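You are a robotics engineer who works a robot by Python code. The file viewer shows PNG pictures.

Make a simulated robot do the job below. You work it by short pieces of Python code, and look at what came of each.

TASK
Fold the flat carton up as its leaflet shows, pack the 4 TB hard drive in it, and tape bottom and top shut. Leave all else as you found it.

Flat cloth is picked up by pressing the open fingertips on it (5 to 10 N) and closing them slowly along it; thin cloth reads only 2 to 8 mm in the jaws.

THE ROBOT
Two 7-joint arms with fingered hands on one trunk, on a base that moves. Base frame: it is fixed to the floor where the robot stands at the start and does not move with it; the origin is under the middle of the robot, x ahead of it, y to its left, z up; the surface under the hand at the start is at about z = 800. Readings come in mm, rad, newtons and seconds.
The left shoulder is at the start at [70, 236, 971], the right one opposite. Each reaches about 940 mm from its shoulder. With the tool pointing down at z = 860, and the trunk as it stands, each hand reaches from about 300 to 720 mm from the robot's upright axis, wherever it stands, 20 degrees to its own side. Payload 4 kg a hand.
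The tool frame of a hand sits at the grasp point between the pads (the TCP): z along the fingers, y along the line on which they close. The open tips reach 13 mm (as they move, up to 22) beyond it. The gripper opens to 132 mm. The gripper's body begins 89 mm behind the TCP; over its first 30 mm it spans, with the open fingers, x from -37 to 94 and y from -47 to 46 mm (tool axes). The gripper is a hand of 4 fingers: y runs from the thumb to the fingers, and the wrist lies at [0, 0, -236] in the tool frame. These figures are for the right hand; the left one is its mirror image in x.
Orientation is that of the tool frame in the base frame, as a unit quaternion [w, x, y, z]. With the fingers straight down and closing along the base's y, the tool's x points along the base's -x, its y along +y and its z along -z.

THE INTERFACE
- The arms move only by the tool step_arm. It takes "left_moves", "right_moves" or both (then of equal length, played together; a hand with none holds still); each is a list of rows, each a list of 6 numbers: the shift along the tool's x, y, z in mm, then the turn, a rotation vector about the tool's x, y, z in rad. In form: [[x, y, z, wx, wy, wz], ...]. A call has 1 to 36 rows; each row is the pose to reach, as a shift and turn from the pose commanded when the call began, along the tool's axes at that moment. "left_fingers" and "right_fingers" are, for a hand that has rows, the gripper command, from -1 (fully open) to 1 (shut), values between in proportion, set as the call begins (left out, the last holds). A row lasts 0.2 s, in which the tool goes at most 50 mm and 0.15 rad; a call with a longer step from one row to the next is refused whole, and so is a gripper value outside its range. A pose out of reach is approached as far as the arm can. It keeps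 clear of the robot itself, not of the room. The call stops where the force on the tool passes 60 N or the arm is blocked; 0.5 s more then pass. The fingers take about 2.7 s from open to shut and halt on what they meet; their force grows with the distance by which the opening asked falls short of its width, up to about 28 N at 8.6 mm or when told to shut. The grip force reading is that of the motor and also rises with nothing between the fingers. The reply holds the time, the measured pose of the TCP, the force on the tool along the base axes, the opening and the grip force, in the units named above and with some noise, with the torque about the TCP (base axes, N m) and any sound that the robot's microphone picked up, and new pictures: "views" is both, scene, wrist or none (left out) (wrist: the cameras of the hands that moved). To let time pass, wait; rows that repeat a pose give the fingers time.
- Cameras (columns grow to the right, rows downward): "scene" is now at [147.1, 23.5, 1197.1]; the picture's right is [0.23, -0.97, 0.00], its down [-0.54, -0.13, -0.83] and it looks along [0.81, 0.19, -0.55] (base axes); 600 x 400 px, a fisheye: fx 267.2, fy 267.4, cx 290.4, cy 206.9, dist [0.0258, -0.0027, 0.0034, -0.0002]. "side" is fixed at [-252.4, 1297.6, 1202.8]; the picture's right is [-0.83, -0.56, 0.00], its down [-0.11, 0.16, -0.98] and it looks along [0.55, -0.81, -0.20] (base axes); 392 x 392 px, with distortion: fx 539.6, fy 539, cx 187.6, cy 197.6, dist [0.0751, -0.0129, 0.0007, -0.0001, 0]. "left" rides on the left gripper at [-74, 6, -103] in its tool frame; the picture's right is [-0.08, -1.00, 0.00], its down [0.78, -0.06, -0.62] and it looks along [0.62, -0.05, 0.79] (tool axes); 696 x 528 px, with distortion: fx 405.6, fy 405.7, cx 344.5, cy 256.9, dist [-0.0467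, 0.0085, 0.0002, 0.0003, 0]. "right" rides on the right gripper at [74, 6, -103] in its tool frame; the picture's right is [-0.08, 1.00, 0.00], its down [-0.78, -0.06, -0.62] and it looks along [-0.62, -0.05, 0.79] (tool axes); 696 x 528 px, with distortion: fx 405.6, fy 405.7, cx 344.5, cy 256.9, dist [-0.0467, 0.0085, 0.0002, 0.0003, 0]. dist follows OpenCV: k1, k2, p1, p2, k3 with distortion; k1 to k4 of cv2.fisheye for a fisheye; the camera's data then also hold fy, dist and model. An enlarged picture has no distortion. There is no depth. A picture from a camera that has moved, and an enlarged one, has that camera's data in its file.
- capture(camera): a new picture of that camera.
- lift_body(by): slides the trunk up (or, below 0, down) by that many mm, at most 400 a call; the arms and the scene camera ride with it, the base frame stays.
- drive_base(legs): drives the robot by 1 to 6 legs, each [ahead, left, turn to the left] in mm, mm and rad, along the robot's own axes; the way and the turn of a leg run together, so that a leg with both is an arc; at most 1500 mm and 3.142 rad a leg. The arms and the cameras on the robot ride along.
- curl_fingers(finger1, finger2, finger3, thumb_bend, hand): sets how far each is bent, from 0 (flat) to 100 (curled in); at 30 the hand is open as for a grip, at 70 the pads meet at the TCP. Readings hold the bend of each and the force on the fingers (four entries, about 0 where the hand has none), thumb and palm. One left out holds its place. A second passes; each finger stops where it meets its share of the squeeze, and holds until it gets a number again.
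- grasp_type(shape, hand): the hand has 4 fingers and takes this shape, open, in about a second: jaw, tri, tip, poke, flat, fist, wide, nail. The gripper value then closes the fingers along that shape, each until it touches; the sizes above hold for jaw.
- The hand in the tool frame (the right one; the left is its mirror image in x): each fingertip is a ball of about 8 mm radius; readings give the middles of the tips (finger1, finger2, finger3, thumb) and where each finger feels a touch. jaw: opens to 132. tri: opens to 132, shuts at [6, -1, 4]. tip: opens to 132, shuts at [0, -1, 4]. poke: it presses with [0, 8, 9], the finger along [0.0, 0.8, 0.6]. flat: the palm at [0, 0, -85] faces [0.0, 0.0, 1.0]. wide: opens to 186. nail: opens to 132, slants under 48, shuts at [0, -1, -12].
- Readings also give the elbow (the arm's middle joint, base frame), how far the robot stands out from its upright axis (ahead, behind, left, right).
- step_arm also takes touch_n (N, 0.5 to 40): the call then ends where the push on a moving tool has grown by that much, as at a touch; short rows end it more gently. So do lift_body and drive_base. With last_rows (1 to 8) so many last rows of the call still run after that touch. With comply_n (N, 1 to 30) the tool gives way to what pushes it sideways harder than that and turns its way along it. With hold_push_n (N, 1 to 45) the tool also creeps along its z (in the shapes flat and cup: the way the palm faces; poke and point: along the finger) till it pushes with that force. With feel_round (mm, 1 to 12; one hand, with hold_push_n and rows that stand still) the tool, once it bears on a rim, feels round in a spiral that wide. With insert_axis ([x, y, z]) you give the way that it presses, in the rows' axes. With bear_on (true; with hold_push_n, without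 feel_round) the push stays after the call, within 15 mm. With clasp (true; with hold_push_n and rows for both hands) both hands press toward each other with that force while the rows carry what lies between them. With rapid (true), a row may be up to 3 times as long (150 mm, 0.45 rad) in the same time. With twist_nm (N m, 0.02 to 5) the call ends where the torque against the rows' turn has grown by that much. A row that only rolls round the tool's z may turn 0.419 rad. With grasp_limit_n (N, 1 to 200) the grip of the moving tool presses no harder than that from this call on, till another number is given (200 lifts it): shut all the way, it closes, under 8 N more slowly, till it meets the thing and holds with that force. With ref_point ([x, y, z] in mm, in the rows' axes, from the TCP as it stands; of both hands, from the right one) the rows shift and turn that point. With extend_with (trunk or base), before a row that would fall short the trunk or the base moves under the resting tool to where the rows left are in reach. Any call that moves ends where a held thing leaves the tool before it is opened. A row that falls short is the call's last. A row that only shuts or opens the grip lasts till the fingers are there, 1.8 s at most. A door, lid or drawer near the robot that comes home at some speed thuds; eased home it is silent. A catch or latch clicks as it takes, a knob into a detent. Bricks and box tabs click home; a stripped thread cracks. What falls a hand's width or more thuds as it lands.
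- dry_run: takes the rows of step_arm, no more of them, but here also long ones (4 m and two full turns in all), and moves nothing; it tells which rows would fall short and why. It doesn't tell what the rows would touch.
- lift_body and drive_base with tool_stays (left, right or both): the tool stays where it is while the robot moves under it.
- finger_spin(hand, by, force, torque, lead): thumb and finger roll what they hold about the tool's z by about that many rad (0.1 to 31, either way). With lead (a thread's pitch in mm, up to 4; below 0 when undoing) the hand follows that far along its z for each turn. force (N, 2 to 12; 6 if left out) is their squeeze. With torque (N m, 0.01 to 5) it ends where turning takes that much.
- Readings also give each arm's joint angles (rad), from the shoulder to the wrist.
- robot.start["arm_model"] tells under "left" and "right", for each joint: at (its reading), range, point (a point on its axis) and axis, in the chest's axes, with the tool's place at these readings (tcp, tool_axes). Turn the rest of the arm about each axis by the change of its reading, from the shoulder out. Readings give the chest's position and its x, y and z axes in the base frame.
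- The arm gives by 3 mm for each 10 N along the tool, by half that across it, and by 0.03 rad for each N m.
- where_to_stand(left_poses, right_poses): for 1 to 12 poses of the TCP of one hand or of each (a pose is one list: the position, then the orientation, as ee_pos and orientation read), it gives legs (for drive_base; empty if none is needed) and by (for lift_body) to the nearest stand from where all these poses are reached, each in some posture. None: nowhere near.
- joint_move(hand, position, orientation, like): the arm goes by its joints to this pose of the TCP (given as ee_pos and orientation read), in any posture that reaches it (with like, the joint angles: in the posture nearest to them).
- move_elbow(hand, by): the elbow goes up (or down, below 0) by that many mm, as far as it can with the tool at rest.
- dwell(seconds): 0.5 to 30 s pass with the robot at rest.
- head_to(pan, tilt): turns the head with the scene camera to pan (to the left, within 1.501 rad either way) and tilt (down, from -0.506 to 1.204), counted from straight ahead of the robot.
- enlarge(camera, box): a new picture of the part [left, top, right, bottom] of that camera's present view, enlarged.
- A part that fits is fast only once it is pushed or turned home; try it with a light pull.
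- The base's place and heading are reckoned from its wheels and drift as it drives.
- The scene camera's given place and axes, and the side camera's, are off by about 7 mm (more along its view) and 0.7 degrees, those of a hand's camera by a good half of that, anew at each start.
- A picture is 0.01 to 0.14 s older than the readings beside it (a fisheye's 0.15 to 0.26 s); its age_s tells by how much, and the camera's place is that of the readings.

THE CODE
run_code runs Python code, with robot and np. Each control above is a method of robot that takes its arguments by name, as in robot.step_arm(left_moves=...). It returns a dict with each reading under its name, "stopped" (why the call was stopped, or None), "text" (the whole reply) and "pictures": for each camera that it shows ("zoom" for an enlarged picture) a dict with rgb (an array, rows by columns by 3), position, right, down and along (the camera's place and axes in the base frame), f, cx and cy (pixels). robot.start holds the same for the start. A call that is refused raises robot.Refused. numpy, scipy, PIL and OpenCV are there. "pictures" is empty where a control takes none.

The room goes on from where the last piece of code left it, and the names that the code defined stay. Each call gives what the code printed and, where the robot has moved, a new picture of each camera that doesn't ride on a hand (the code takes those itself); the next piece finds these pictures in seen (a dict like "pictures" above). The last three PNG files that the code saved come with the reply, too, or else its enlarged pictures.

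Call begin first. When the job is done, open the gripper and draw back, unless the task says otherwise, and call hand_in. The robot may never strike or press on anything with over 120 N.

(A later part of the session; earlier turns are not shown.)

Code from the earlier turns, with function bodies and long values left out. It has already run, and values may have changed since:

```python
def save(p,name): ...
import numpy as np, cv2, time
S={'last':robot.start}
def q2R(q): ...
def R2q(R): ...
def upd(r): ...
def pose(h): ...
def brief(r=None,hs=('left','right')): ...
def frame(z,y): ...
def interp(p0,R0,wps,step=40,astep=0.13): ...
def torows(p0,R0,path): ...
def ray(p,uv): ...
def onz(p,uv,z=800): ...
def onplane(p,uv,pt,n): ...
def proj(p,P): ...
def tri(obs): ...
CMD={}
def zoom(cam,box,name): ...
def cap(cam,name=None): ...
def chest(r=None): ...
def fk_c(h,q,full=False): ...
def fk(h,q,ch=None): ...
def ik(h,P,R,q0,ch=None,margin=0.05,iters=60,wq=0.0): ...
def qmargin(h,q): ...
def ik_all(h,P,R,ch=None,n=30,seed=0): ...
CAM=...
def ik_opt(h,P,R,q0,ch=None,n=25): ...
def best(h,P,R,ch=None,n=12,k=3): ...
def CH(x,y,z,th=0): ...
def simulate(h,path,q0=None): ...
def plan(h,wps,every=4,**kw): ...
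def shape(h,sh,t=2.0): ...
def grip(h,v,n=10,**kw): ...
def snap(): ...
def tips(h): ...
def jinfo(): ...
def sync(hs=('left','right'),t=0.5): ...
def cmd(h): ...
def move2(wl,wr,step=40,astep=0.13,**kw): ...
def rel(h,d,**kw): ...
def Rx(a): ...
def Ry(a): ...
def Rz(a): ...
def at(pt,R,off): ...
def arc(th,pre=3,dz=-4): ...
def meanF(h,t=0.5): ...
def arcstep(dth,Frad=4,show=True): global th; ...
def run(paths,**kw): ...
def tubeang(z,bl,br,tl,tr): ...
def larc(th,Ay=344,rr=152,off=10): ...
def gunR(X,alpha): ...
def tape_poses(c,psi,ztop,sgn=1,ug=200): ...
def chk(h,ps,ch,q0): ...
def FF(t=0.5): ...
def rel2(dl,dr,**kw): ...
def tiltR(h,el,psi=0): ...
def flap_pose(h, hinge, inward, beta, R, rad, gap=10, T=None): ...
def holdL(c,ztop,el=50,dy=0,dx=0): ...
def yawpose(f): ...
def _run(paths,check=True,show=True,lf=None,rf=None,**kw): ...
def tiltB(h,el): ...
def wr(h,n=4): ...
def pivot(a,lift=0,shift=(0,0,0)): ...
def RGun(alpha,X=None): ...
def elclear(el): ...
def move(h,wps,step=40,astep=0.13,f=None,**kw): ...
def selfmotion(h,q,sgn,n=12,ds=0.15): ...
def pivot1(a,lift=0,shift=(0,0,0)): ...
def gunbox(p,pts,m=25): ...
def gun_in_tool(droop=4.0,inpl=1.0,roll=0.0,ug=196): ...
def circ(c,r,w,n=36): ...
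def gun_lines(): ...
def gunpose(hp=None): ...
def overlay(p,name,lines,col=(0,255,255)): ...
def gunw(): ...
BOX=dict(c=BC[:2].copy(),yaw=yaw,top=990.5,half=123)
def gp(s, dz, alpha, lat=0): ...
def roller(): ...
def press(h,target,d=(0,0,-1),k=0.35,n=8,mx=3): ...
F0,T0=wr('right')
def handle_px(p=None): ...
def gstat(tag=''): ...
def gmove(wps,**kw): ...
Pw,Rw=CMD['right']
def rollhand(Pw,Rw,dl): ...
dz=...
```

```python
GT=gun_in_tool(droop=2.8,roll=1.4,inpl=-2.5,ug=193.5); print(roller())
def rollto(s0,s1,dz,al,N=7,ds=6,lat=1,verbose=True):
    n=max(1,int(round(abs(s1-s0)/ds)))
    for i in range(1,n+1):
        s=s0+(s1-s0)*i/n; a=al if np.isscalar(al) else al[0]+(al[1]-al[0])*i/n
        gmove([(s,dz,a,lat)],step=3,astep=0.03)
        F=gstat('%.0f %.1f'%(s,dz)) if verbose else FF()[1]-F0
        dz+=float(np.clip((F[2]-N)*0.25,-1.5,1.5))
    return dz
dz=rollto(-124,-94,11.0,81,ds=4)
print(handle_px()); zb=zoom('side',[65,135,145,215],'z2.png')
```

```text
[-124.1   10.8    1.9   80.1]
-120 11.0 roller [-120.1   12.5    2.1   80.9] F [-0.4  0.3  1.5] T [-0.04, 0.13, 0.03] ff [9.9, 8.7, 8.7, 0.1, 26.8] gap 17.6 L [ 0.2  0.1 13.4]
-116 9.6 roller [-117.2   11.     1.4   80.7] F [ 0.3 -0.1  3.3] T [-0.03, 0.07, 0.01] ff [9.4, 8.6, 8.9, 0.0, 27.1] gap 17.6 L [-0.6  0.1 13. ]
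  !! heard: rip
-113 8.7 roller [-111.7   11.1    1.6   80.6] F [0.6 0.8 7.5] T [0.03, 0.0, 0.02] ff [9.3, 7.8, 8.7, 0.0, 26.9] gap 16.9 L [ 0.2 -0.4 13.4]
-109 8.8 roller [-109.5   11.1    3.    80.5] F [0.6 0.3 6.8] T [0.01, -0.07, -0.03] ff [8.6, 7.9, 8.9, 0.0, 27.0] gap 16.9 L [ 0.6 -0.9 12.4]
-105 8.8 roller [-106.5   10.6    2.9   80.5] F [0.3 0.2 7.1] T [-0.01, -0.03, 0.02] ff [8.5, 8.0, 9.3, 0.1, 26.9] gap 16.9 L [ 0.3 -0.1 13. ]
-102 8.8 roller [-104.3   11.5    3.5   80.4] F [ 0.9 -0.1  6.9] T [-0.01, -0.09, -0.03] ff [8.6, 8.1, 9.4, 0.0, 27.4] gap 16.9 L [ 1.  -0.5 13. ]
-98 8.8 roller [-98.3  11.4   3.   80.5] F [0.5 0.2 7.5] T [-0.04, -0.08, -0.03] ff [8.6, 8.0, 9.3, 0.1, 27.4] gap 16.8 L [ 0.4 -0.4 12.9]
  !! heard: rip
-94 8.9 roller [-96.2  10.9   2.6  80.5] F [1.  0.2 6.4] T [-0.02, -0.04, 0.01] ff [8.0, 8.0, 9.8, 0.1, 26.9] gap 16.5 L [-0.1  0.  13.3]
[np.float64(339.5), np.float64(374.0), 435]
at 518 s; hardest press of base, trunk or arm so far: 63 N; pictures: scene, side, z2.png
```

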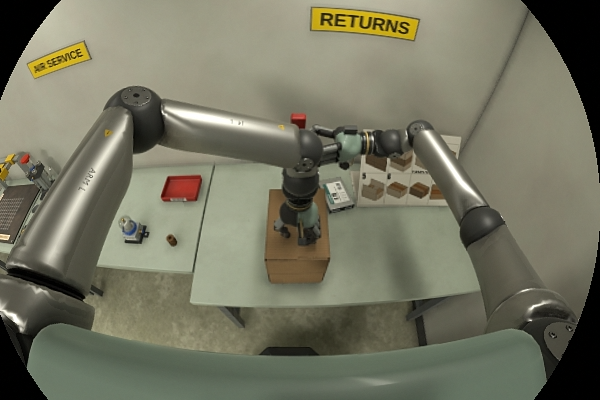

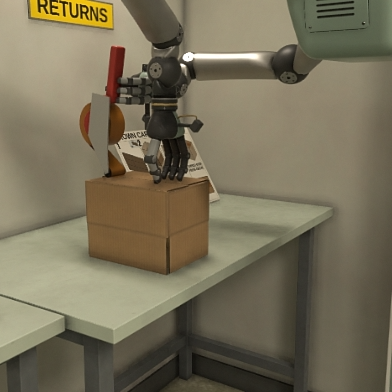

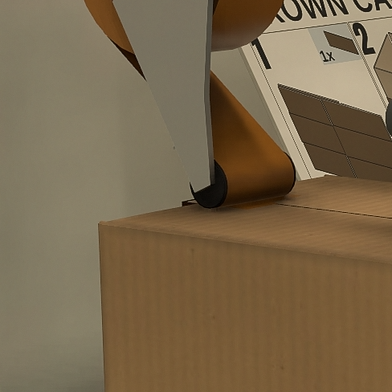

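```python
dz=rollto(-94,-40,dz,(81,84),ds=9)
print(handle_px()); jinfo(); zb=zoom('side',[70,40,220,200],'z2.png')
```

```text
-85 8.8 roller [-85.5  10.9   2.9  81. ] F [ 0.7 -0.2  9.1] T [-0.04, -0.06, 0.0] ff [8.0, 7.9, 10.1, 0.0, 28.0] gap 16.6 L [ 0.4 -0.1 12.7]
  !! heard: rip
-76 9.3 roller [-77.2  10.7   1.3  81.6] F [1.1 0.3 7.2] T [-0.05, -0.04, 0.01] ff [8.4, 7.9, 10.2, 0.1, 27.8] gap 16.6 L [ 0.4 -0.5 12.6]
-67 9.3 roller [-67.3  11.4   2.5  82.2] F [1.1 0.4 7.3] T [-0.04, -0.01, 0.0] ff [8.6, 7.9, 9.9, 0.0, 27.7] gap 16.6 L [ 0.3  0.  12.8]
  !! heard: rip
-58 9.4 roller [-58.8  11.1   2.9  82.6] F [ 0.7 -0.1  6.7] T [-0.06, 0.01, 0.0] ff [8.8, 7.8, 9.8, 0.0, 27.6] gap 16.6 L [ 0.5 -0.1 13.4]
-49 9.3 roller [-48.6  11.8   2.4  83.3] F [ 1.  -0.4  6.5] T [-0.05, 0.02, 0.01] ff [8.8, 7.8, 9.8, 0.1, 27.5] gap 16.6 L [ 0.2  0.  13.4]
  !! heard: rip
-40 9.2 roller [-40.2  10.5   0.4  83.8] F [1.  0.  7.4] T [-0.02, 0.02, -0.01] ff [8.6, 7.9, 9.9, 0.0, 27.6] gap 16.6 L [ 0.3 -0.9  9.9]
[np.float64(340.5), np.float64(370.5), 440]
left q [1.623, 0.049, -2.04, 1.541, -1.1, 0.058, 1.491] elbow [418.5, 559.1, 1443.5]
right q [0.74, 0.541, -0.595, 1.319, -1.157, 0.623, -1.18] elbow [299.6, -65.9, 1227.3]
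at 526 s; hardest press of base, trunk or arm so far: 63 N; pictures: scene, side, z2.png
```

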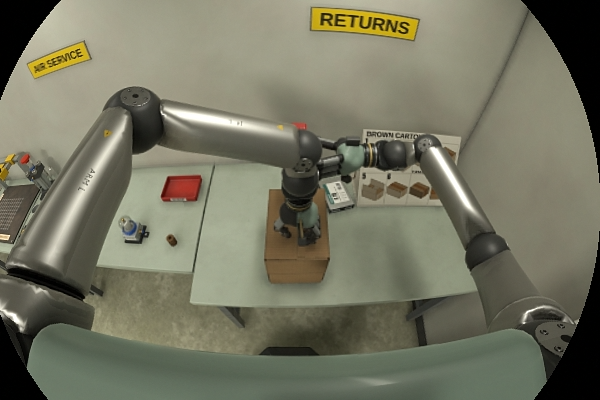

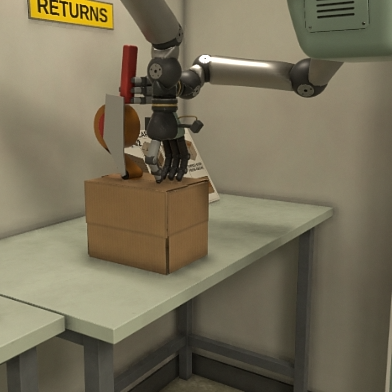

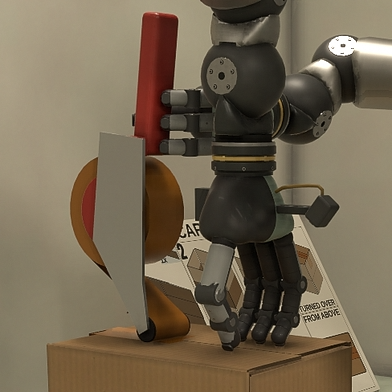

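```python
rel('left',[0,0,8],step=2,stop_ok=True,show=False); gstat('left eased')
rel('left',[0,0,25],step=8,stop_ok=True,show=False)
move('left',[([480,400,1050],frame([0,-0.2,-1],[0,-1,0])),([500,470,1060],tiltB('left',55))],f=0.85,show=False); gstat('left away')
z=zoom('scene',[250,160,350,300],'z1.png')
```

```text
left eased roller [-40.2  10.6   0.6  83.9] F [0.4 0.2 7.2] T [-0.07, 0.06, 0.0] ff [8.8, 7.9, 9.7, 0.0, 27.4] gap 16.6 L [-0.1 -0.1  0.3]
left away roller [-40.5  12.2   3.   83.9] F [0.8 0.1 7.9] T [-0.04, 0.1, -0.01] ff [9.2, 8.3, 9.5, 0.1, 28.0] gap 16.6 L [-0.1  0.   0.6]
at 532 s; hardest press of base, trunk or arm so far: 63 N; pictures: scene, side, z1.png
```

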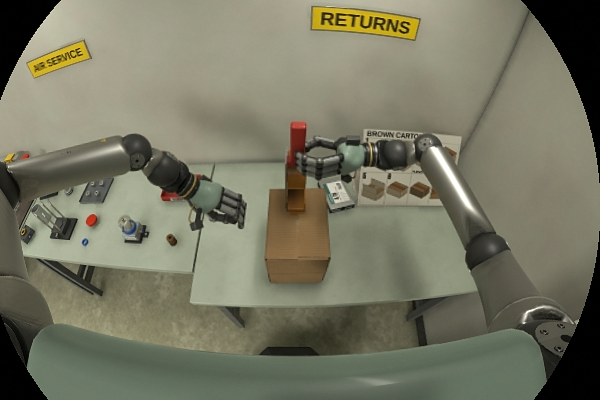

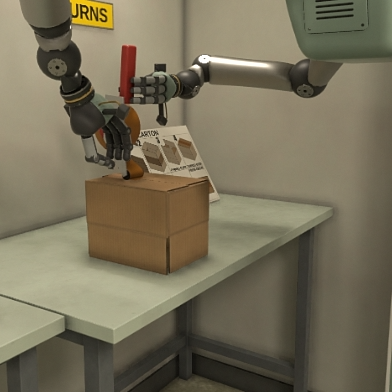

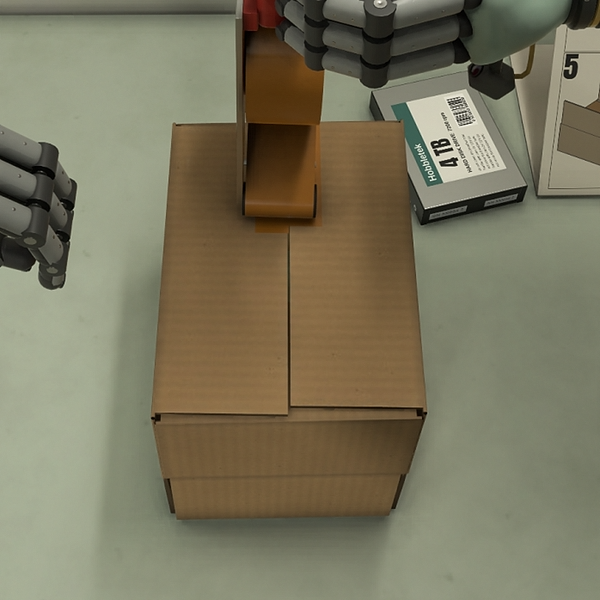

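```python
dz=rollto(-40,-4,dz,84,ds=9,lat=-1)
dz=rollto(-4,50,dz,84,ds=9,lat=-3)
z=zoom('scene',[250,160,350,300],'z1.png')
dz=rollto(50,104,dz,84,ds=9,lat=-3)
print(handle_px()); jinfo()
z=zoom('scene',[250,160,350,300],'z2.png'); zb=zoom('side',[70,120,230,280],'z3.png')
```

```text
-31 9.3 roller [-31.6  10.6   0.7  84. ] F [0.3 0.2 7.3] T [-0.01, 0.12, 0.01] ff [9.3, 8.4, 9.2, 0.0, 27.7] gap 17.2 L [0.1 0.2 0.2]
  !! heard: rip
-22 9.4 roller [-22.4  11.7   0.7  84. ] F [0.  0.4 5. ] T [0.0, 0.11, -0.01] ff [9.3, 8.5, 9.2, 0.0, 27.5] gap 17.2 L [-0.6 -0.   0.1]
-13 8.9 roller [-13.1  11.7   0.7  84. ] F [-0.1  0.2  3.7] T [-0.07, 0.1, 0.02] ff [9.6, 8.4, 9.3, 0.0, 27.7] gap 17.2 L [ 0.2  0.1 -0. ]
  !! heard: rip
-4 8.0 roller [-3.1 10.9 -0.4 83.8] F [0.6 0.2 7. ] T [-0.02, 0.03, 0.01] ff [9.0, 8.3, 9.6, 0.0, 27.9] gap 17.2 L [0.1 0.2 0.1]
5 8.0 roller [ 5.3 10.   0.4 84. ] F [ 0.8 -0.2  7.6] T [-0.02, 0.12, 0.02] ff [9.6, 8.3, 9.1, 0.1, 27.9] gap 17.2 L [ 0.1  0.4 -0.2]
  !! heard: rip
14 8.2 roller [13.2 11.   0.8 83.9] F [ 0.4 -0.4  7.4] T [-0.01, 0.09, -0.03] ff [9.6, 8.4, 9.0, 0.1, 28.0] gap 17.2 L [ 0.6 -0.1  0.2]
23 8.3 roller [23.9 10.8 -0.6 84. ] F [ 0.1 -0.   9.1] T [-0.01, 0.09, -0.03] ff [9.5, 8.3, 9.1, 0.1, 28.0] gap 17.2 L [-0.1 -0.2 -0.2]
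32 8.8 roller [32.6 10.7 -1.  83.8] F [0.8 0.  7. ] T [-0.04, 0.09, -0.02] ff [9.4, 8.4, 9.2, 0.0, 28.0] gap 17.2 L [0.1 0.1 0.1]
  !! heard: rip
41 8.8 roller [40.2 11.2 -1.7 84. ] F [ 0.4 -0.2  7.4] T [-0.06, 0.1, 0.0] ff [9.8, 8.3, 9.0, 0.1, 27.8] gap 17.2 L [ 0.   0.1 -0.3]
50 8.9 roller [51.  10.  -0.9 84. ] F [ 0.7 -0.   7.7] T [-0.01, 0.07, 0.01] ff [9.3, 8.3, 9.1, 0.0, 28.0] gap 17.2 L [-0.1  0.2  0.5]
  !! heard: rip
59 9.1 roller [58.8 11.6 -1.1 84. ] F [-0.   0.4  5.1] T [-0.01, 0.1, 0.0] ff [10.0, 8.8, 9.1, 0.1, 28.3] gap 17.2 L [-0.1 -0.  -0.2]
68 8.6 roller [69.7 10.9 -0.5 84. ] F [ 0.5 -0.2  7.3] T [0.01, 0.1, -0.01] ff [10.0, 8.6, 9.1, 0.1, 28.5] gap 17.3 L [ 0.1 -0.3  0.1]
  !! heard: rip
77 8.7 roller [79.  10.  -1.3 84.1] F [0.6 0.3 7.3] T [0.02, 0.11, 0.01] ff [10.0, 8.7, 9.0, 0.0, 28.4] gap 17.3 L [-0.2  0.2 -0.2]
86 8.8 roller [87.  10.2 -0.2 84.1] F [0.2 0.3 4.3] T [-0.04, 0.13, 0.0] ff [9.9, 9.3, 8.9, 0.0, 28.5] gap 17.3 L [-0.4 -0.1  0.2]
  !! heard: rip
95 8.1 roller [95.1 12.  -0.2 84. ] F [0.4 0.6 6.8] T [0.03, 0.1, -0.01] ff [9.6, 9.2, 9.1, 0.0, 28.8] gap 17.3 L [-0.  -0.1 -0.2]
104 8.0 roller [104.6  10.1   1.1  84. ] F [ 1.  -0.2  7.7] T [-0.02, 0.06, 0.0] ff [9.5, 9.2, 9.1, 0.0, 28.8] gap 17.4 L [-0.1  0.3  0. ]
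[np.float64(344.0), np.float64(366.0), 438]
left q [1.621, 0.922, -2.016, 1.861, -0.681, 0.279, 0.953] elbow [300.2, 833.1, 1435.0]
right q [0.271, 0.681, -0.344, 1.93, -1.038, 0.483, -0.991] elbow [177.1, -112.3, 1177.3]
at 559 s; hardest press of base, trunk or arm so far: 63 N; pictures: scene, side, z1.png, z2.png, z3.png
```

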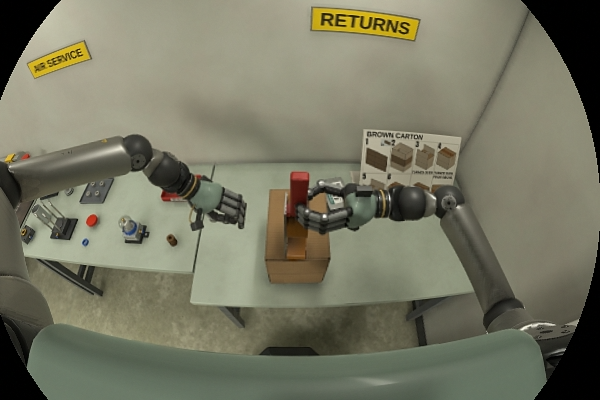

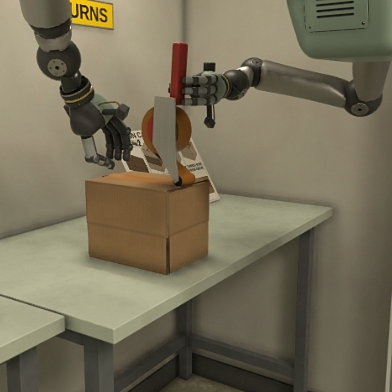

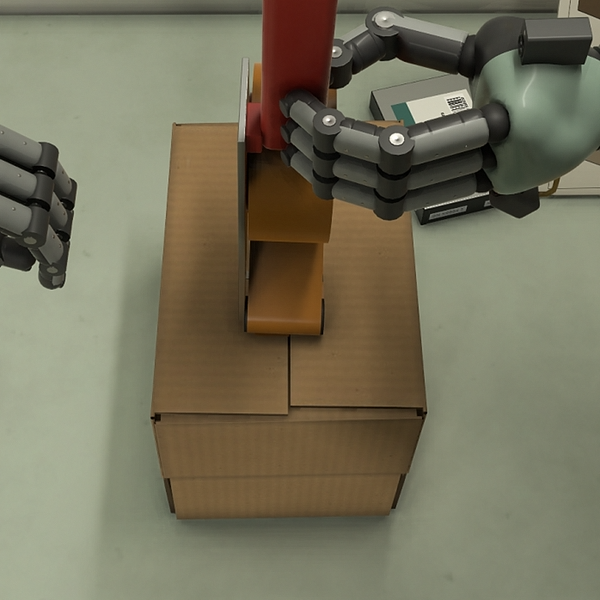

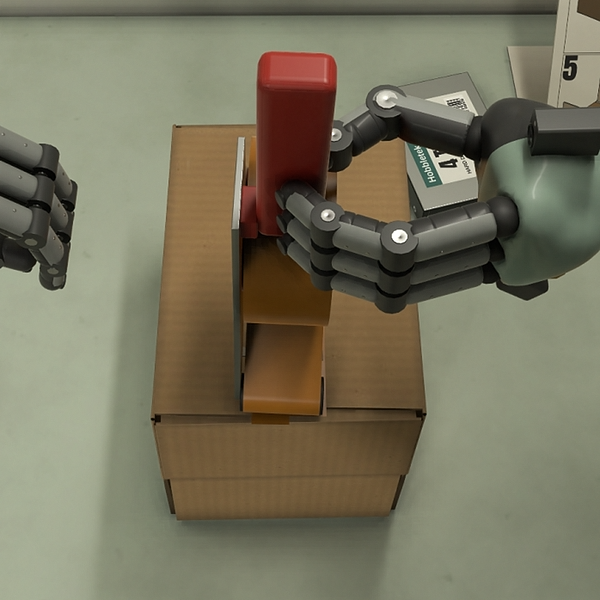

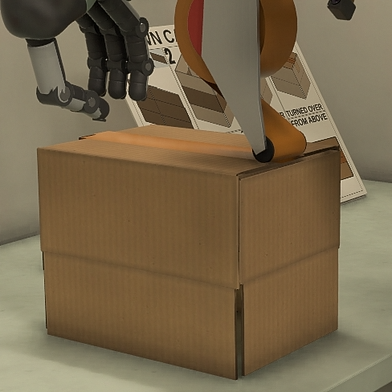

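```python
dz=rollto(104,114,dz,84,ds=5,lat=-3)
gmove([(112,12,80,-3)],step=3); gstat('eased')
gmove([(110,13,65,-3),(108,13,50,-3),(108,13,35,-3)],step=10,astep=0.05); gstat('35'); print(handle_px()); jinfo()
def boxpt(s,lat,dz):
    X=Rz(BOX['yaw'])@np.array([-1.,0,0]); return np.array([BOX['c'][0],BOX['c'][1],BOX['top']+dz])+X*s+np.cross(X,[0,0,1])*lat
RLh=tiltB('left',55); THL=np.array(S['last']['left_fingertips'][3]); print(THL)
move('left',[at(boxpt(-40,60,50),RLh,THL),at(boxpt(-40,0,20),RLh,THL),at(boxpt(-40,0,10),RLh,THL)],step=15,show=False)
press('left',14); gstat('held')
z=zoom('scene',[250,160,350,300],'z2.png'); zb=zoom('side',[70,90,260,280],'z3.png')
```

```text
109 8.2 roller [110.3   9.4   0.4  84. ] F [ 0.7 -0.4  7.2] T [0.0, 0.1, 0.03] ff [9.1, 9.3, 9.1, 0.1, 28.5] gap 17.4 L [-0.3 -0.2 -0.1]
114 8.2 roller [114.1  10.   -3.2  84.1] F [-0.2  0.   1.2] T [-0.03, 0.18, -0.01] ff [9.8, 9.7, 8.6, 0.0, 27.6] gap 17.7 L [ 0.1 -0.1 -0.1]
eased roller [112.8  13.9  -2.8  80.3] F [-0.2  0.1 -0. ] T [-0.04, 0.13, 0.02] ff [9.5, 9.7, 8.9, 0.0, 27.6] gap 17.7 L [-0.1  0.1  0.1]
35 roller [109.2  15.8  -3.6  35.4] F [0.1 0.2 1.5] T [-0.05, 0.09, -0.04] ff [10.8, 9.6, 8.3, 0.0, 26.6] gap 17.1 L [0.1 0.2 0.3]
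[np.float64(345.5), np.float64(367.5), 438]
left q [1.623, 0.922, -2.016, 1.859, -0.682, 0.281, 0.955] elbow [299.7, 828.7, 1434.4]
right q [-0.305, 0.871, -0.291, 2.271, -0.749, 0.424, -2.007] elbow [33.8, -162.6, 1208.0]
[ -0.2 -13.4   2.5]
left F [ 0.1  0.1 12.9] [0.1, 0.0, 0.0, 0.0, 12.9, 0.0] [1011.  1011.4 1012.   998.4]
held roller [108.9  16.   -3.7  35.1] F [-0.  -0.   1.4] T [-0.05, 0.07, -0.01] ff [10.9, 8.8, 9.3, 0.1, 27.1] gap 17.0 L [-0.1 -0.3 12.8]
at 577 s; hardest press of base, trunk or arm so far: 63 N; pictures: scene, side, z2.png, z3.png
```

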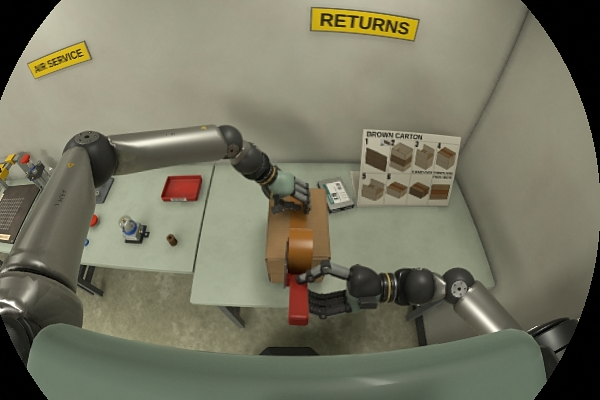

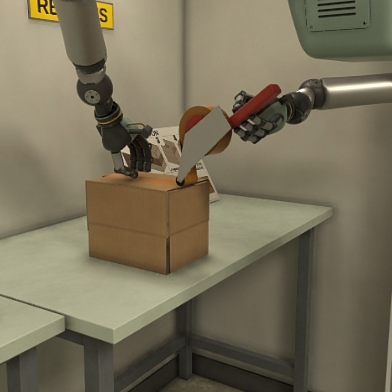

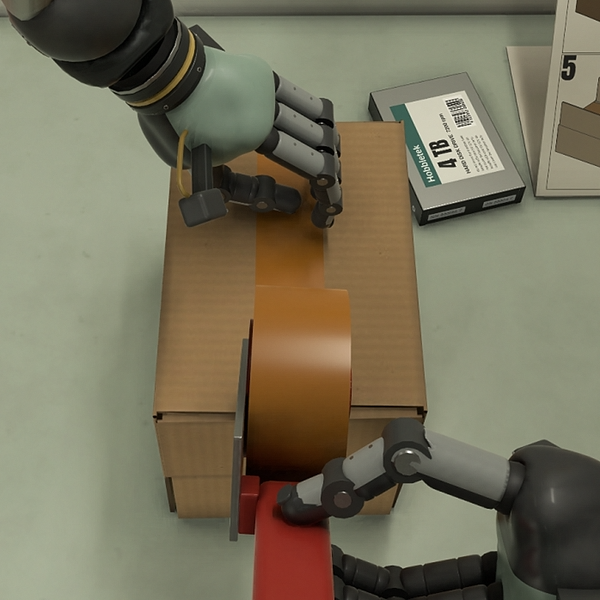

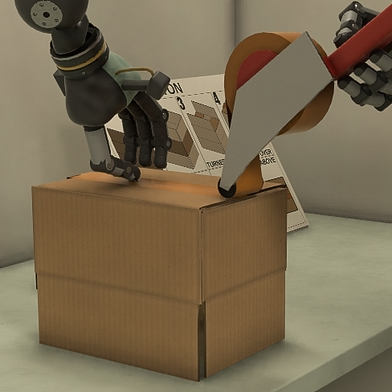

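```python
gmove([(116,17,25,-3),(128,16,18,-3),(138,9,14,-3),(142,-2,12,-3)],step=6,astep=0.04); gstat('over'); print(handle_px()); jinfo()
pr=cap('right','r.png'); zb=zoom('side',[130,120,290,280],'z3.png')
```

```text
over roller [141.5  -1.9  -3.   12.2] F [-0.2 -0.3  0. ] T [-0.02, 0.33, 0.01] ff [12.4, 9.1, 7.8, 0.1, 25.5] gap 17.1 L [-0.1  0.2 12.6]
[np.float64(348.5), np.float64(357.5), 441]
left q [1.456, 0.382, -1.943, 1.381, -0.609, 0.279, 1.07] elbow [397.2, 674.0, 1387.4]
right q [-0.463, 0.88, -0.463, 2.126, -0.661, 0.494, -2.742] elbow [-5.2, -159.7, 1214.9]
at 583 s; hardest press of base, trunk or arm so far: 63 N; pictures: scene, side, r.png, z3.png
```

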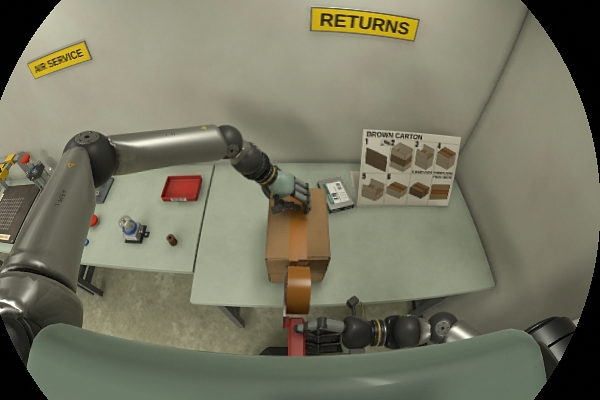

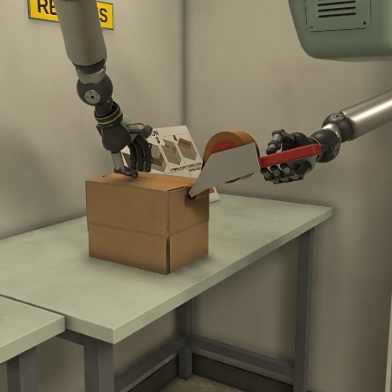

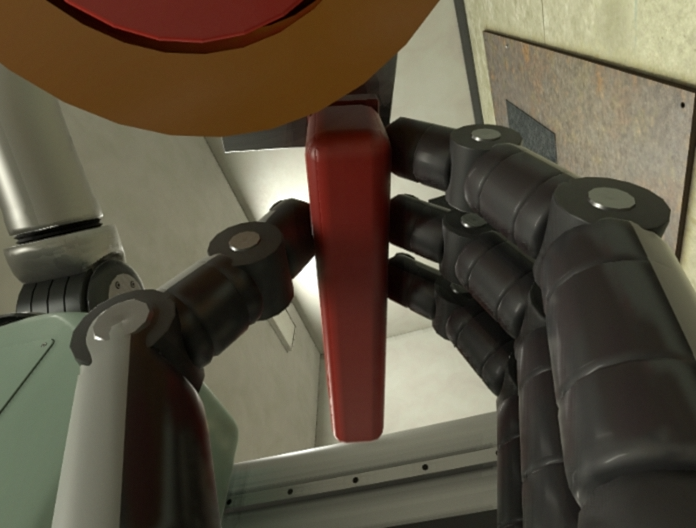

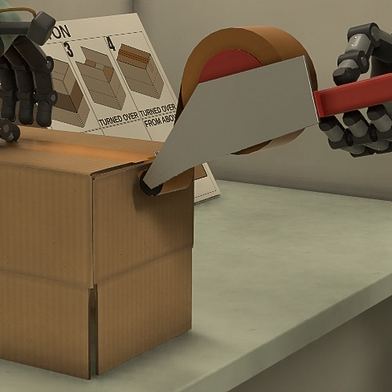

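```python
def inplane():
    h=handle_px(); return (14.5-(h[1]-h[0]))/4.7
UG=193.5
def setgt():
    global GT
    ip=inplane(); GT=gun_in_tool(droop=2.8,roll=1.4,inpl=ip,ug=UG); return ip
print(setgt(),roller())
for i in range(14):
    rel('right',[1.5,0,0],show=False); ip=setgt(); F=gstat('ip %.1f'%ip)
    if F[0]<-1.5: break
zb=zoom('side',[150,150,240,240],'z3.png')
```

```text
1.1702127659574468 [146.5 -13.4  -3.2  15.8]
ip 1.1 roller [145.7 -12.4  -3.7  15.7] F [-0.1  0.   0.2] T [-0.02, 0.36, 0.02] ff [12.3, 9.0, 7.7, 0.1, 25.4] gap 17.1 L [ 0.1  0.1 12.8]
ip 1.1 roller [143.9 -12.1  -2.6  15.9] F [0.1 0.3 0.1] T [-0.05, 0.32, -0.01] ff [12.4, 9.2, 7.8, 0.0, 25.4] gap 17.1 L [ 0.1  0.2 12.5]
ip 1.3 roller [142.  -14.9  -2.6  16.1] F [ 0.  -0.1 -0.2] T [-0.04, 0.32, -0.02] ff [12.4, 9.1, 7.8, 0.0, 25.4] gap 17.1 L [-0.1  0.3 12.7]
ip 1.2 roller [140.8 -13.6  -2.7  16. ] F [ 0.1 -0.2  0.2] T [-0.04, 0.32, -0.01] ff [12.5, 9.0, 7.8, 0.1, 25.4] gap 17.1 L [ 0.2  0.5 12.4]
ip 1.3 roller [142.1 -12.8  -1.3  16.1] F [-0.5  0.1  0.4] T [-0.02, 0.33, 0.01] ff [12.4, 9.1, 7.8, 0.1, 25.3] gap 17.1 L [-0.2  0.1 12.4]
ip 1.3 roller [139.1 -13.3  -3.3  16.1] F [0.1 0.5 0.2] T [-0.01, 0.35, -0.01] ff [12.3, 9.2, 7.9, 0.0, 25.5] gap 17.1 L [-0.6  0.1 12.1]
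ip 1.3 roller [138.8 -15.4  -1.5  16.1] F [ 0.3 -0.1  0.3] T [-0.01, 0.3, 0.0] ff [12.9, 8.9, 7.6, 0.1, 25.6] gap 17.1 L [-0.4  0.4 12.2]
ip 1.0 roller [136.3 -13.6  -1.6  15.8] F [-0.6  0.3 -0. ] T [-0.03, 0.34, 0.02] ff [13.0, 9.1, 7.6, 0.1, 25.5] gap 17.1 L [ 0.   0.2 12.8]
ip 1.8 roller [135.7 -14.1  -1.1  16.6] F [-0.5 -0.1 -0.1] T [-0.07, 0.33, 0.01] ff [13.1, 9.2, 7.1, 0.1, 25.3] gap 17.1 L [ 0.5 -0.3 12.3]
ip 1.9 roller [133.9 -14.3  -2.1  16.6] F [-1.6  0.   0.6] T [-0.02, 0.44, 0.0] ff [13.5, 9.3, 7.0, 0.0, 25.5] gap 17.1 L [ 0.   0.3 12.4]
at 593 s; hardest press of base, trunk or arm so far: 63 N; pictures: scene, side, z3.png
```

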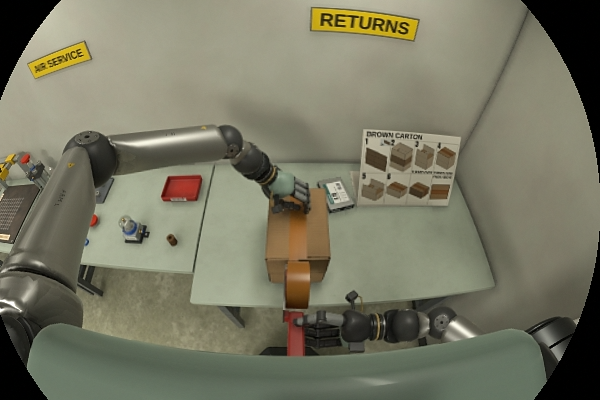

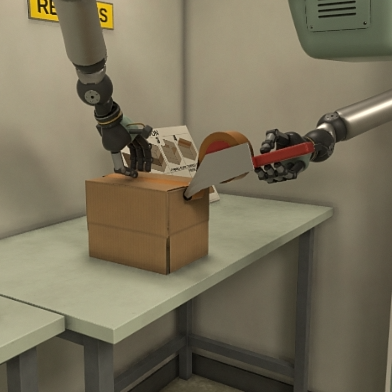

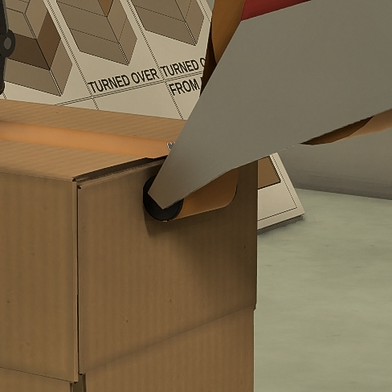

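```python
for i in range(12):
    rel('right',[2,0,0.8],show=False); ip=setgt(); F=gstat('ip %.1f'%ip)
    if F[0]<-6 or roller()[1]<-45 or roller()[3]>32: break
zb=zoom('side',[150,150,240,240],'z3.png')
```

```text
ip 2.4 roller [133.1 -16.8  -1.9  17.2] F [-2.1 -0.2  0.2] T [-0.03, 0.53, 0.05] ff [13.8, 9.3, 6.9, 0.0, 25.6] gap 17.1 L [ 0.6 -0.7 12.4]
ip 3.6 roller [133.8 -19.4  -1.6  18.7] F [-3.3  0.1  0.1] T [-0.03, 0.55, 0.03] ff [14.3, 9.4, 6.6, 0.0, 25.8] gap 17.1 L [ 0.5  0.4 12.1]
ip 3.8 roller [132.7 -20.9  -1.5  19. ] F [-3.3 -0.3  0.7] T [-0.02, 0.58, 0.08] ff [14.6, 9.5, 6.3, 0.0, 25.9] gap 17.1 L [ 0.1  0.4 12.1]
ip 5.0 roller [132.7 -23.9  -2.2  20.3] F [-3.6 -0.2  0.6] T [-0.1, 0.65, 0.04] ff [15.5, 10.5, 5.7, 0.0, 26.9] gap 17.3 L [ 1.   0.1 12.4]
ip 5.5 roller [133.3 -24.6  -1.4  20.8] F [-4.7 -0.5  0.6] T [-0.05, 0.71, 0.08] ff [16.5, 10.4, 5.0, 0.0, 26.9] gap 17.0 L [ 0.2 -0.1 12.5]
ip 6.4 roller [132.  -26.   -0.5  21.8] F [-5.  -0.8  0.7] T [-0.08, 0.72, 0.05] ff [17.1, 10.7, 4.8, 0.0, 27.4] gap 17.0 L [ 0.8 -0.1 12. ]
ip 7.1 roller [131.1 -26.7   0.2  22.6] F [-5.4 -0.5  0.8] T [-0.06, 0.8, 0.04] ff [17.6, 11.0, 4.8, 0.0, 27.9] gap 17.0 L [ 0.6  0.1 12. ]
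ip 8.1 roller [132.7 -29.6  -1.2  23.7] F [-5.2 -0.1  0.7] T [-0.05, 0.84, 0.05] ff [18.3, 11.1, 4.3, 0.0, 28.3] gap 17.2 L [ 1.1  0.4 12.2]
ip 8.5 roller [131.1 -30.1   0.3  24.2] F [-5.6 -0.1  1.4] T [-0.07, 0.89, 0.03] ff [18.7, 11.3, 4.0, 0.0, 28.2] gap 17.2 L [ 0.9 -0.3 11.8]
ip 9.1 roller [131.6 -31.2   0.6  24.9] F [-5.9 -0.5  0.6] T [-0.09, 0.9, 0.05] ff [19.2, 11.5, 3.6, 0.0, 28.5] gap 17.4 L [ 0.9 -0.2 12. ]
ip 10.1 roller [130.4 -34.   -0.8  26.1] F [-6.3 -0.2  1.3] T [-0.05, 0.93, 0.08] ff [19.6, 11.5, 3.5, 0.0, 28.6] gap 17.6 L [ 0.5 -0.2 12.2]
at 605 s; hardest press of base, trunk or arm so far: 63 N; pictures: scene, side, z3.png
```

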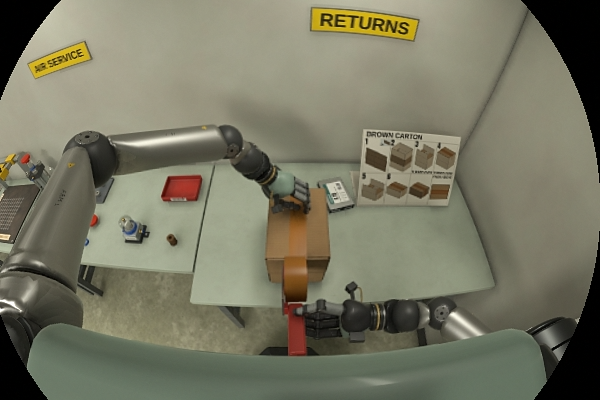

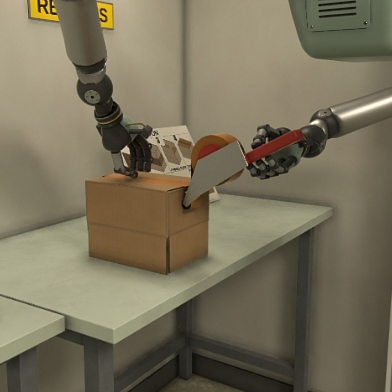

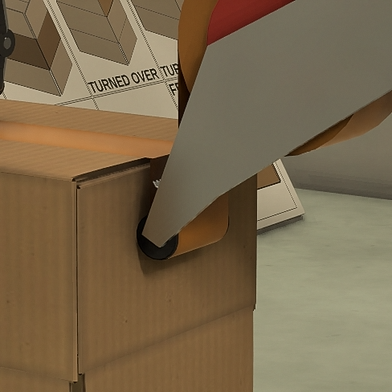

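```python
for i in range(3):
    r=rel('right',[0.3,0,-5],step=2.5,show=False); ip=setgt(); F=gstat('ip %.1f'%ip); print([l for l in r['text'].split('\n') if 'heard' in l])
zb=zoom('side',[150,150,240,240],'z1.png')
ro=roller(); print(ro)
```

```text
ip 10.1 roller [130.8 -37.   -0.1  26. ] F [-6.6 -0.5  0.7] T [-0.07, 0.96, 0.07] ff [19.9, 11.5, 2.7, 0.0, 28.3] gap 17.5 L [ 1.3 -0.1 12.1]
['heard: rip']
ip 10.3 roller [132.  -44.1  -0.4  26.3] F [-6.  -0.   0.9] T [-0.05, 0.9, 0.07] ff [20.1, 11.3, 2.9, 0.0, 28.2] gap 17.5 L [ 1.3 -0.1 12.1]
[]
ip 10.4 roller [130.3 -49.6   0.3  26.5] F [-6.5 -0.3  0.7] T [-0.06, 0.97, 0.07] ff [20.5, 11.5, 2.7, 0.0, 28.6] gap 17.5 L [ 1.   0.2 11.9]
[]
[130.3 -49.6   0.3  26.5]
at 609 s; hardest press of base, trunk or arm so far: 63 N; pictures: scene, side, z1.png
```

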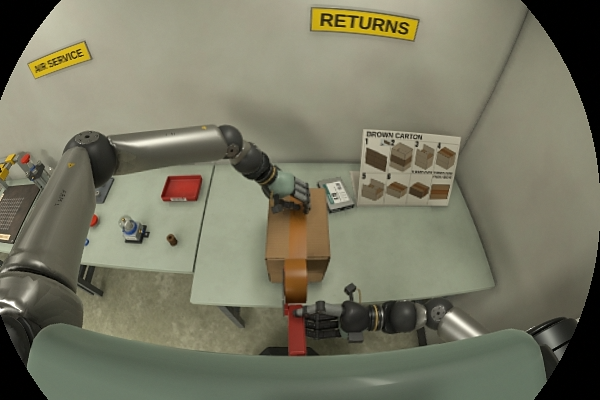

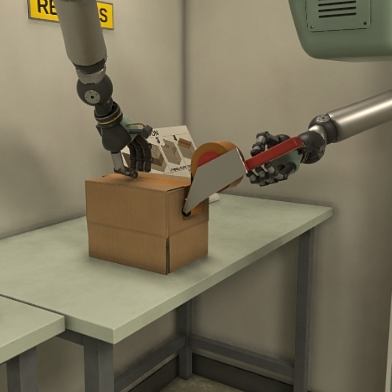

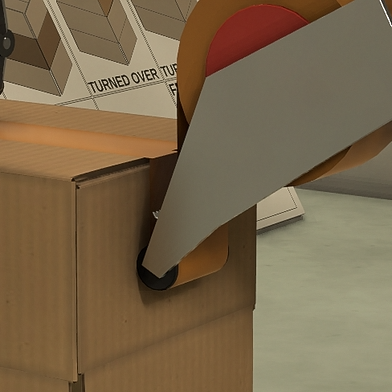

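```python
def heard(r): return [l for l in r['text'].split('\n') if 'heard' in l]
r=rel('right',[0.3,0,-3],step=2.5,show=False); print(heard(r))
# ease: roll the hand about its TCP with the gun standing still
Pw,Rw=CMD['right']
r=move('right',[rollhand(Pw,Rw,7)],astep=0.02,show=False); ip=setgt(); F=gstat('ip %.1f'%ip); print(heard(r))
for al in (32,38,44,48,52,56):
    r=gmove([(132.5,-53,al,0)],step=5,astep=0.025); F=gstat(al); print(inplane())
    if any('rip' not in h for h in heard(r)) or F[0]<-4: break
zb=zoom('side',[150,150,240,240],'z1.png')
```

```text
[]
ip 6.9 roller [132.  -59.2  -2.1  28.5] F [-1.3 -0.1 -0.5] T [-0.03, 0.45, 0.01] ff [16.1, 9.6, 3.5, 0.1, 25.2] gap 17.5 L [ 0.3  0.3 12.3]
[]
32 roller [132.2 -52.3   1.5  31.8] F [-0.8  0.5  0.3] T [-0.04, 0.41, -0.03] ff [15.6, 9.6, 3.8, 0.1, 25.2] gap 17.3 L [ 0.6  0.2 12.4]
6.808510638297872
38 roller [133.7 -52.1  -0.2  38.1] F [-0.7  0.3 -0. ] T [-0.07, 0.38, 0.03] ff [15.8, 9.5, 4.1, 0.0, 25.8] gap 17.3 L [ 0.9  0.5 12.4]
6.702127659574468
44 roller [132.6 -50.8   1.7  44. ] F [-0.3 -0.2 -0.1] T [-0.02, 0.35, -0.03] ff [15.0, 9.5, 4.4, 0.0, 25.5] gap 17.2 L [ 0.4  0.1 12.3]
6.48936170212766
48 roller [131.7 -52.3   1.3  48.1] F [-1.5 -0.3  0. ] T [-0.05, 0.42, 0.0] ff [15.5, 9.5, 4.1, 0.0, 25.8] gap 16.8 L [ 0.2 -0.1 12.4]
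6.914893617021276
52 roller [134.1 -53.5   0.9  52.1] F [-1.1  0.1 -0.1] T [-0.04, 0.45, 0.03] ff [15.7, 9.5, 4.0, 0.0, 26.0] gap 17.2 L [ 0.5 -0.4 12.5]
6.914893617021276
56 roller [135.6 -53.    0.4  56.1] F [-1.5  0.   0.8] T [-0.01, 0.43, 0.04] ff [15.7, 9.6, 5.2, 0.0, 27.0] gap 17.3 L [ 0.6  0.3 12.4]
7.127659574468085
at 622 s; hardest press of base, trunk or arm so far: 63 N; pictures: scene, side, z1.png
```

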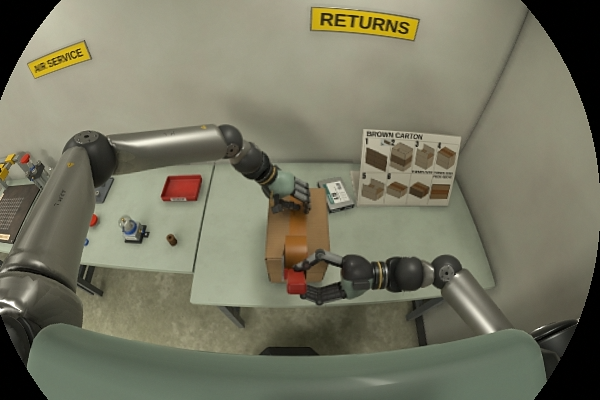

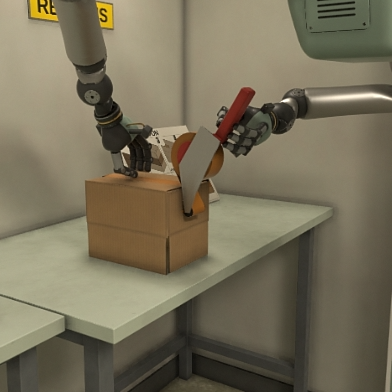

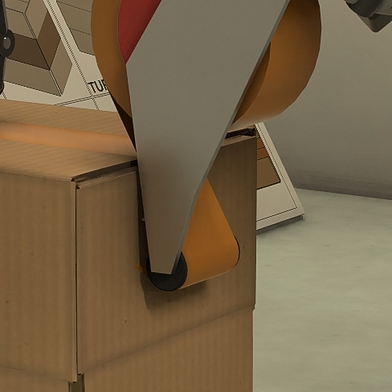

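```python
r=gmove([(134,-53,60,0)],step=5,astep=0.025); F=gstat(60)
Pw,Rw=CMD['right']; cut=False
for dl in (3,6,9,12):
    r=move('right',[rollhand(Pw,Rw,dl*-1)],astep=0.02,show=False); F=gstat(dl); print(heard(r),inplane())
    if heard(r) or F[0]<-5: break
zb=zoom('side',[150,150,240,240],'z1.png')
```

```text
!! heard: snap
60 roller [135.1 -51.5   2.4  60.1] F [-2.7 -0.8  1.6] T [-0.11, 0.44, 0.0] ff [15.6, 10.0, 4.6, 0.0, 26.7] gap 17.1 L [ 0.6  0.5 12.6]
3 roller [130.5 -48.1   0.8  57.7] F [-3.8 -0.3  1.3] T [-0.13, 0.66, 0.03] ff [17.7, 10.5, 4.0, 0.0, 27.6] gap 17.0 L [ 0.8  1.4 12.9]
[] 8.829787234042552
6 roller [122.  -45.5   0.   55.1] F [-4.7 -0.9  0.8] T [-0.18, 0.93, 0.1] ff [20.8, 11.1, 3.8, 0.0, 29.8] gap 16.6 L [ 1.7  0.2 12.5]
[] 10.851063829787234
9 roller [114.6 -40.5   1.8  52.4] F [-5.4 -0.8  0. ] T [-0.18, 1.17, 0.02] ff [23.6, 11.6, 2.3, 0.1, 30.5] gap 17.1 L [ 0.9  1.2 12.5]
[] 13.191489361702127
at 628 s; hardest press of base, trunk or arm so far: 63 N; pictures: scene, side, z1.png
```

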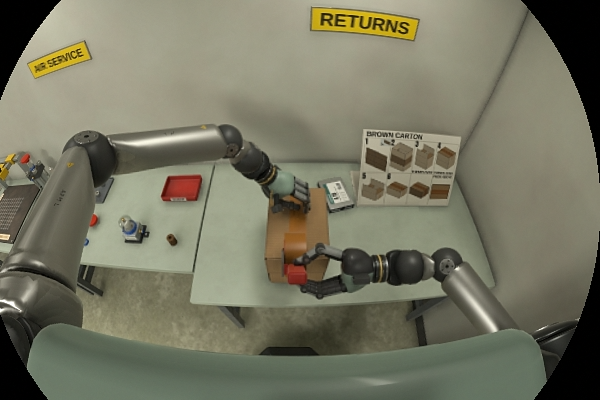

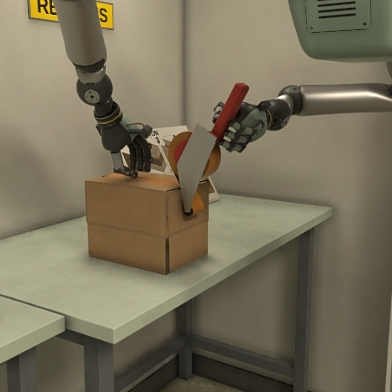

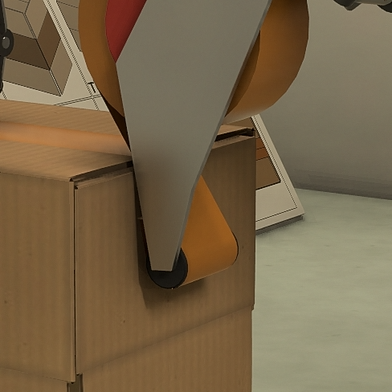

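```python
r=move('right',[(Pw,Rw)],astep=0.03,show=False); print(heard(r))
r=rel('right',[-25,0,0],step=5,show=False); print(heard(r)); print(setgt()); gstat('back')
r=gmove([(175,-20,70,-20),(170,0,85,-160)],step=15,astep=0.06); print(setgt()); gstat('aside')
rel('left',[0,0,8],step=2,stop_ok=True,show=False)
move('left',[at(boxpt(-40,40,50),RLh,THL),([520,500,1080],RLh)],show=False)
z=zoom('scene',[250,160,350,300],'z2.png'); zb=zoom('side',[70,120,230,280],'z3.png'); pr=cap('right','r.png')
```

```text
[]
[]
7.0212765957446805
back roller [159.6 -50.9   1.6  60. ] F [ 0.4 -0.1  0.1] T [-0.01, 0.26, 0.01] ff [14.8, 8.5, 3.6, 0.0, 25.0] gap 16.7 L [ 0.5  0.6 12.9]
5.212765957446808
aside roller [ 164.2   -1.6 -157.4   83.3] F [-0.3  0.5 -0. ] T [-0.01, 0.13, -0.02] ff [14.0, 8.0, 4.2, 0.0, 25.8] gap 16.6 L [ 0.5  0.7 12.8]
at 639 s; hardest press of base, trunk or arm so far: 63 N; pictures: scene, side, z2.png, z3.png, r.png
```

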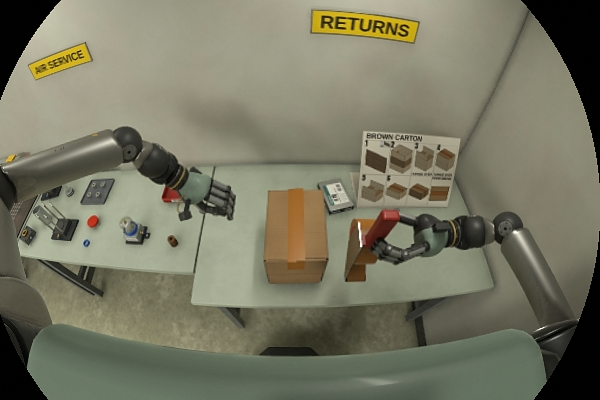

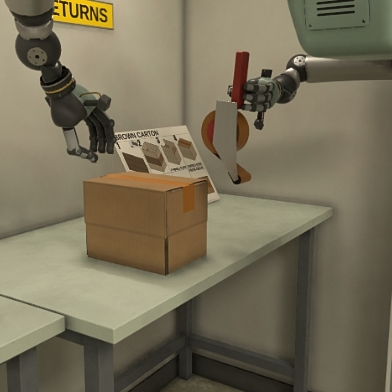

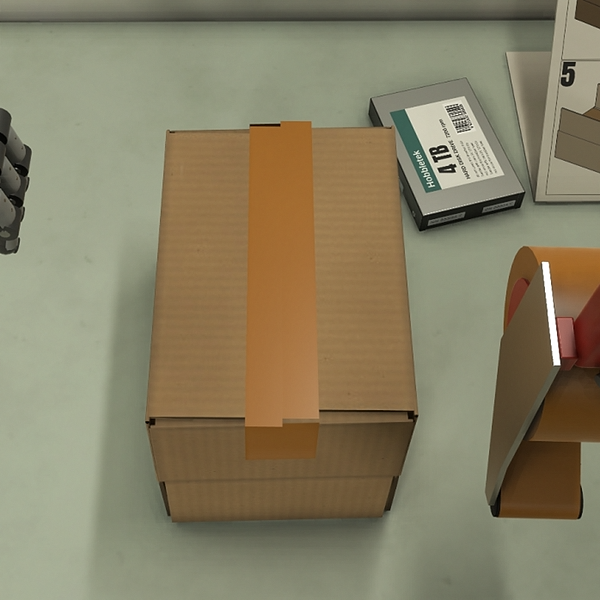

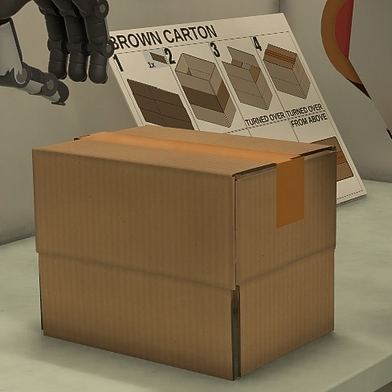

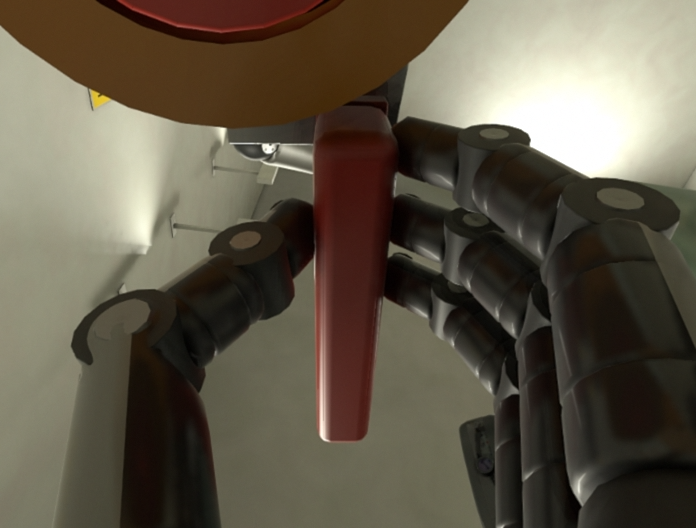

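```python
def campose(h,cpos,target,up):
    o,M=CAM[h]; U,S_,Vt=np.linalg.svd(M); M=U@Vt
    a=np.array(target,float)-cpos; a/=np.linalg.norm(a); d=-np.array(up,float); d=d-a*(d@a); d/=np.linalg.norm(d)
    W=np.array([np.cross(d,a),d,a]); R=W.T@M
    return np.array(cpos,float)-R@o,R
res=[]
for cp in ([760,500,1040],[740,480,1060],[780,520,1020]):
  for up in ([0,0,1],[1,0,0.3],[1,0,1],[-1,0,0.3]):
    P,R=campose('left',np.array(cp,float),[663,311,950],up)
    path=interp(*CMD['left'],[(P,R)],step=80,astep=0.4); sim=simulate('left',path)
    print(cp,up,P,np.round(R[:,2],2),'err',round(max(e for q,e,el in sim),3),'m',round(qmargin('left',sim[-1][0]),2))
```

```text
[760, 500, 1040] [0, 0, 1] [705.6 394.2 995.7] [-0.4 -0.9  0.3] err 0.568 m 0.24
[760, 500, 1040] [1, 0, 0.3] [711.5 393.3 991.1] [ 0.2 -0.9 -0.2] err 0.213 m 0.05
[760, 500, 1040] [1, 0, 1] [709.8 392.9 993.8] [ 0.  -1.   0.1] err 0.269 m 0.05
[760, 500, 1040] [-1, 0, 0.3] [701.8 397.5 992.8] [-0.9 -0.5 -0.1] err 0.721 m 0.23
[740, 480, 1060] [0, 0, 1] [ 693.5  378.1 1000.2] [-0.4 -0.9  0.1] err 0.478 m 0.05
[740, 480, 1060] [1, 0, 0.3] [699.8 378.2 995.6] [ 0.3 -0.9 -0.4] err 0.001 m 0.05
[740, 480, 1060] [1, 0, 1] [698.2 377.3 998.2] [ 0.1 -1.  -0.1] err 0.137 m 0.05
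[740, 480, 1060] [-1, 0, 0.3] [689.7 381.6 997.5] [-0.8 -0.5 -0.1] err 0.627 m 0.24
[780, 520, 1020] [0, 0, 1] [719.7 412.4 989.8] [-0.5 -0.8  0.4] err 0.646 m 0.24
[780, 520, 1020] [1, 0, 0.3] [725.2 410.8 985.4] [ 0.1 -1.  -0.1] err 0.426 m 0.05
[780, 520, 1020] [1, 0, 1] [723.5 410.8 988.1] [-0.  -1.   0.2] err 0.443 m 0.05
[780, 520, 1020] [-1, 0, 0.3] [715.8 415.6 986.7] [-0.9 -0.5  0. ] err 0.82 m 0.23
at 639 s; hardest press of base, trunk or arm so far: 63 N; pictures: none, as the robot has not moved
```

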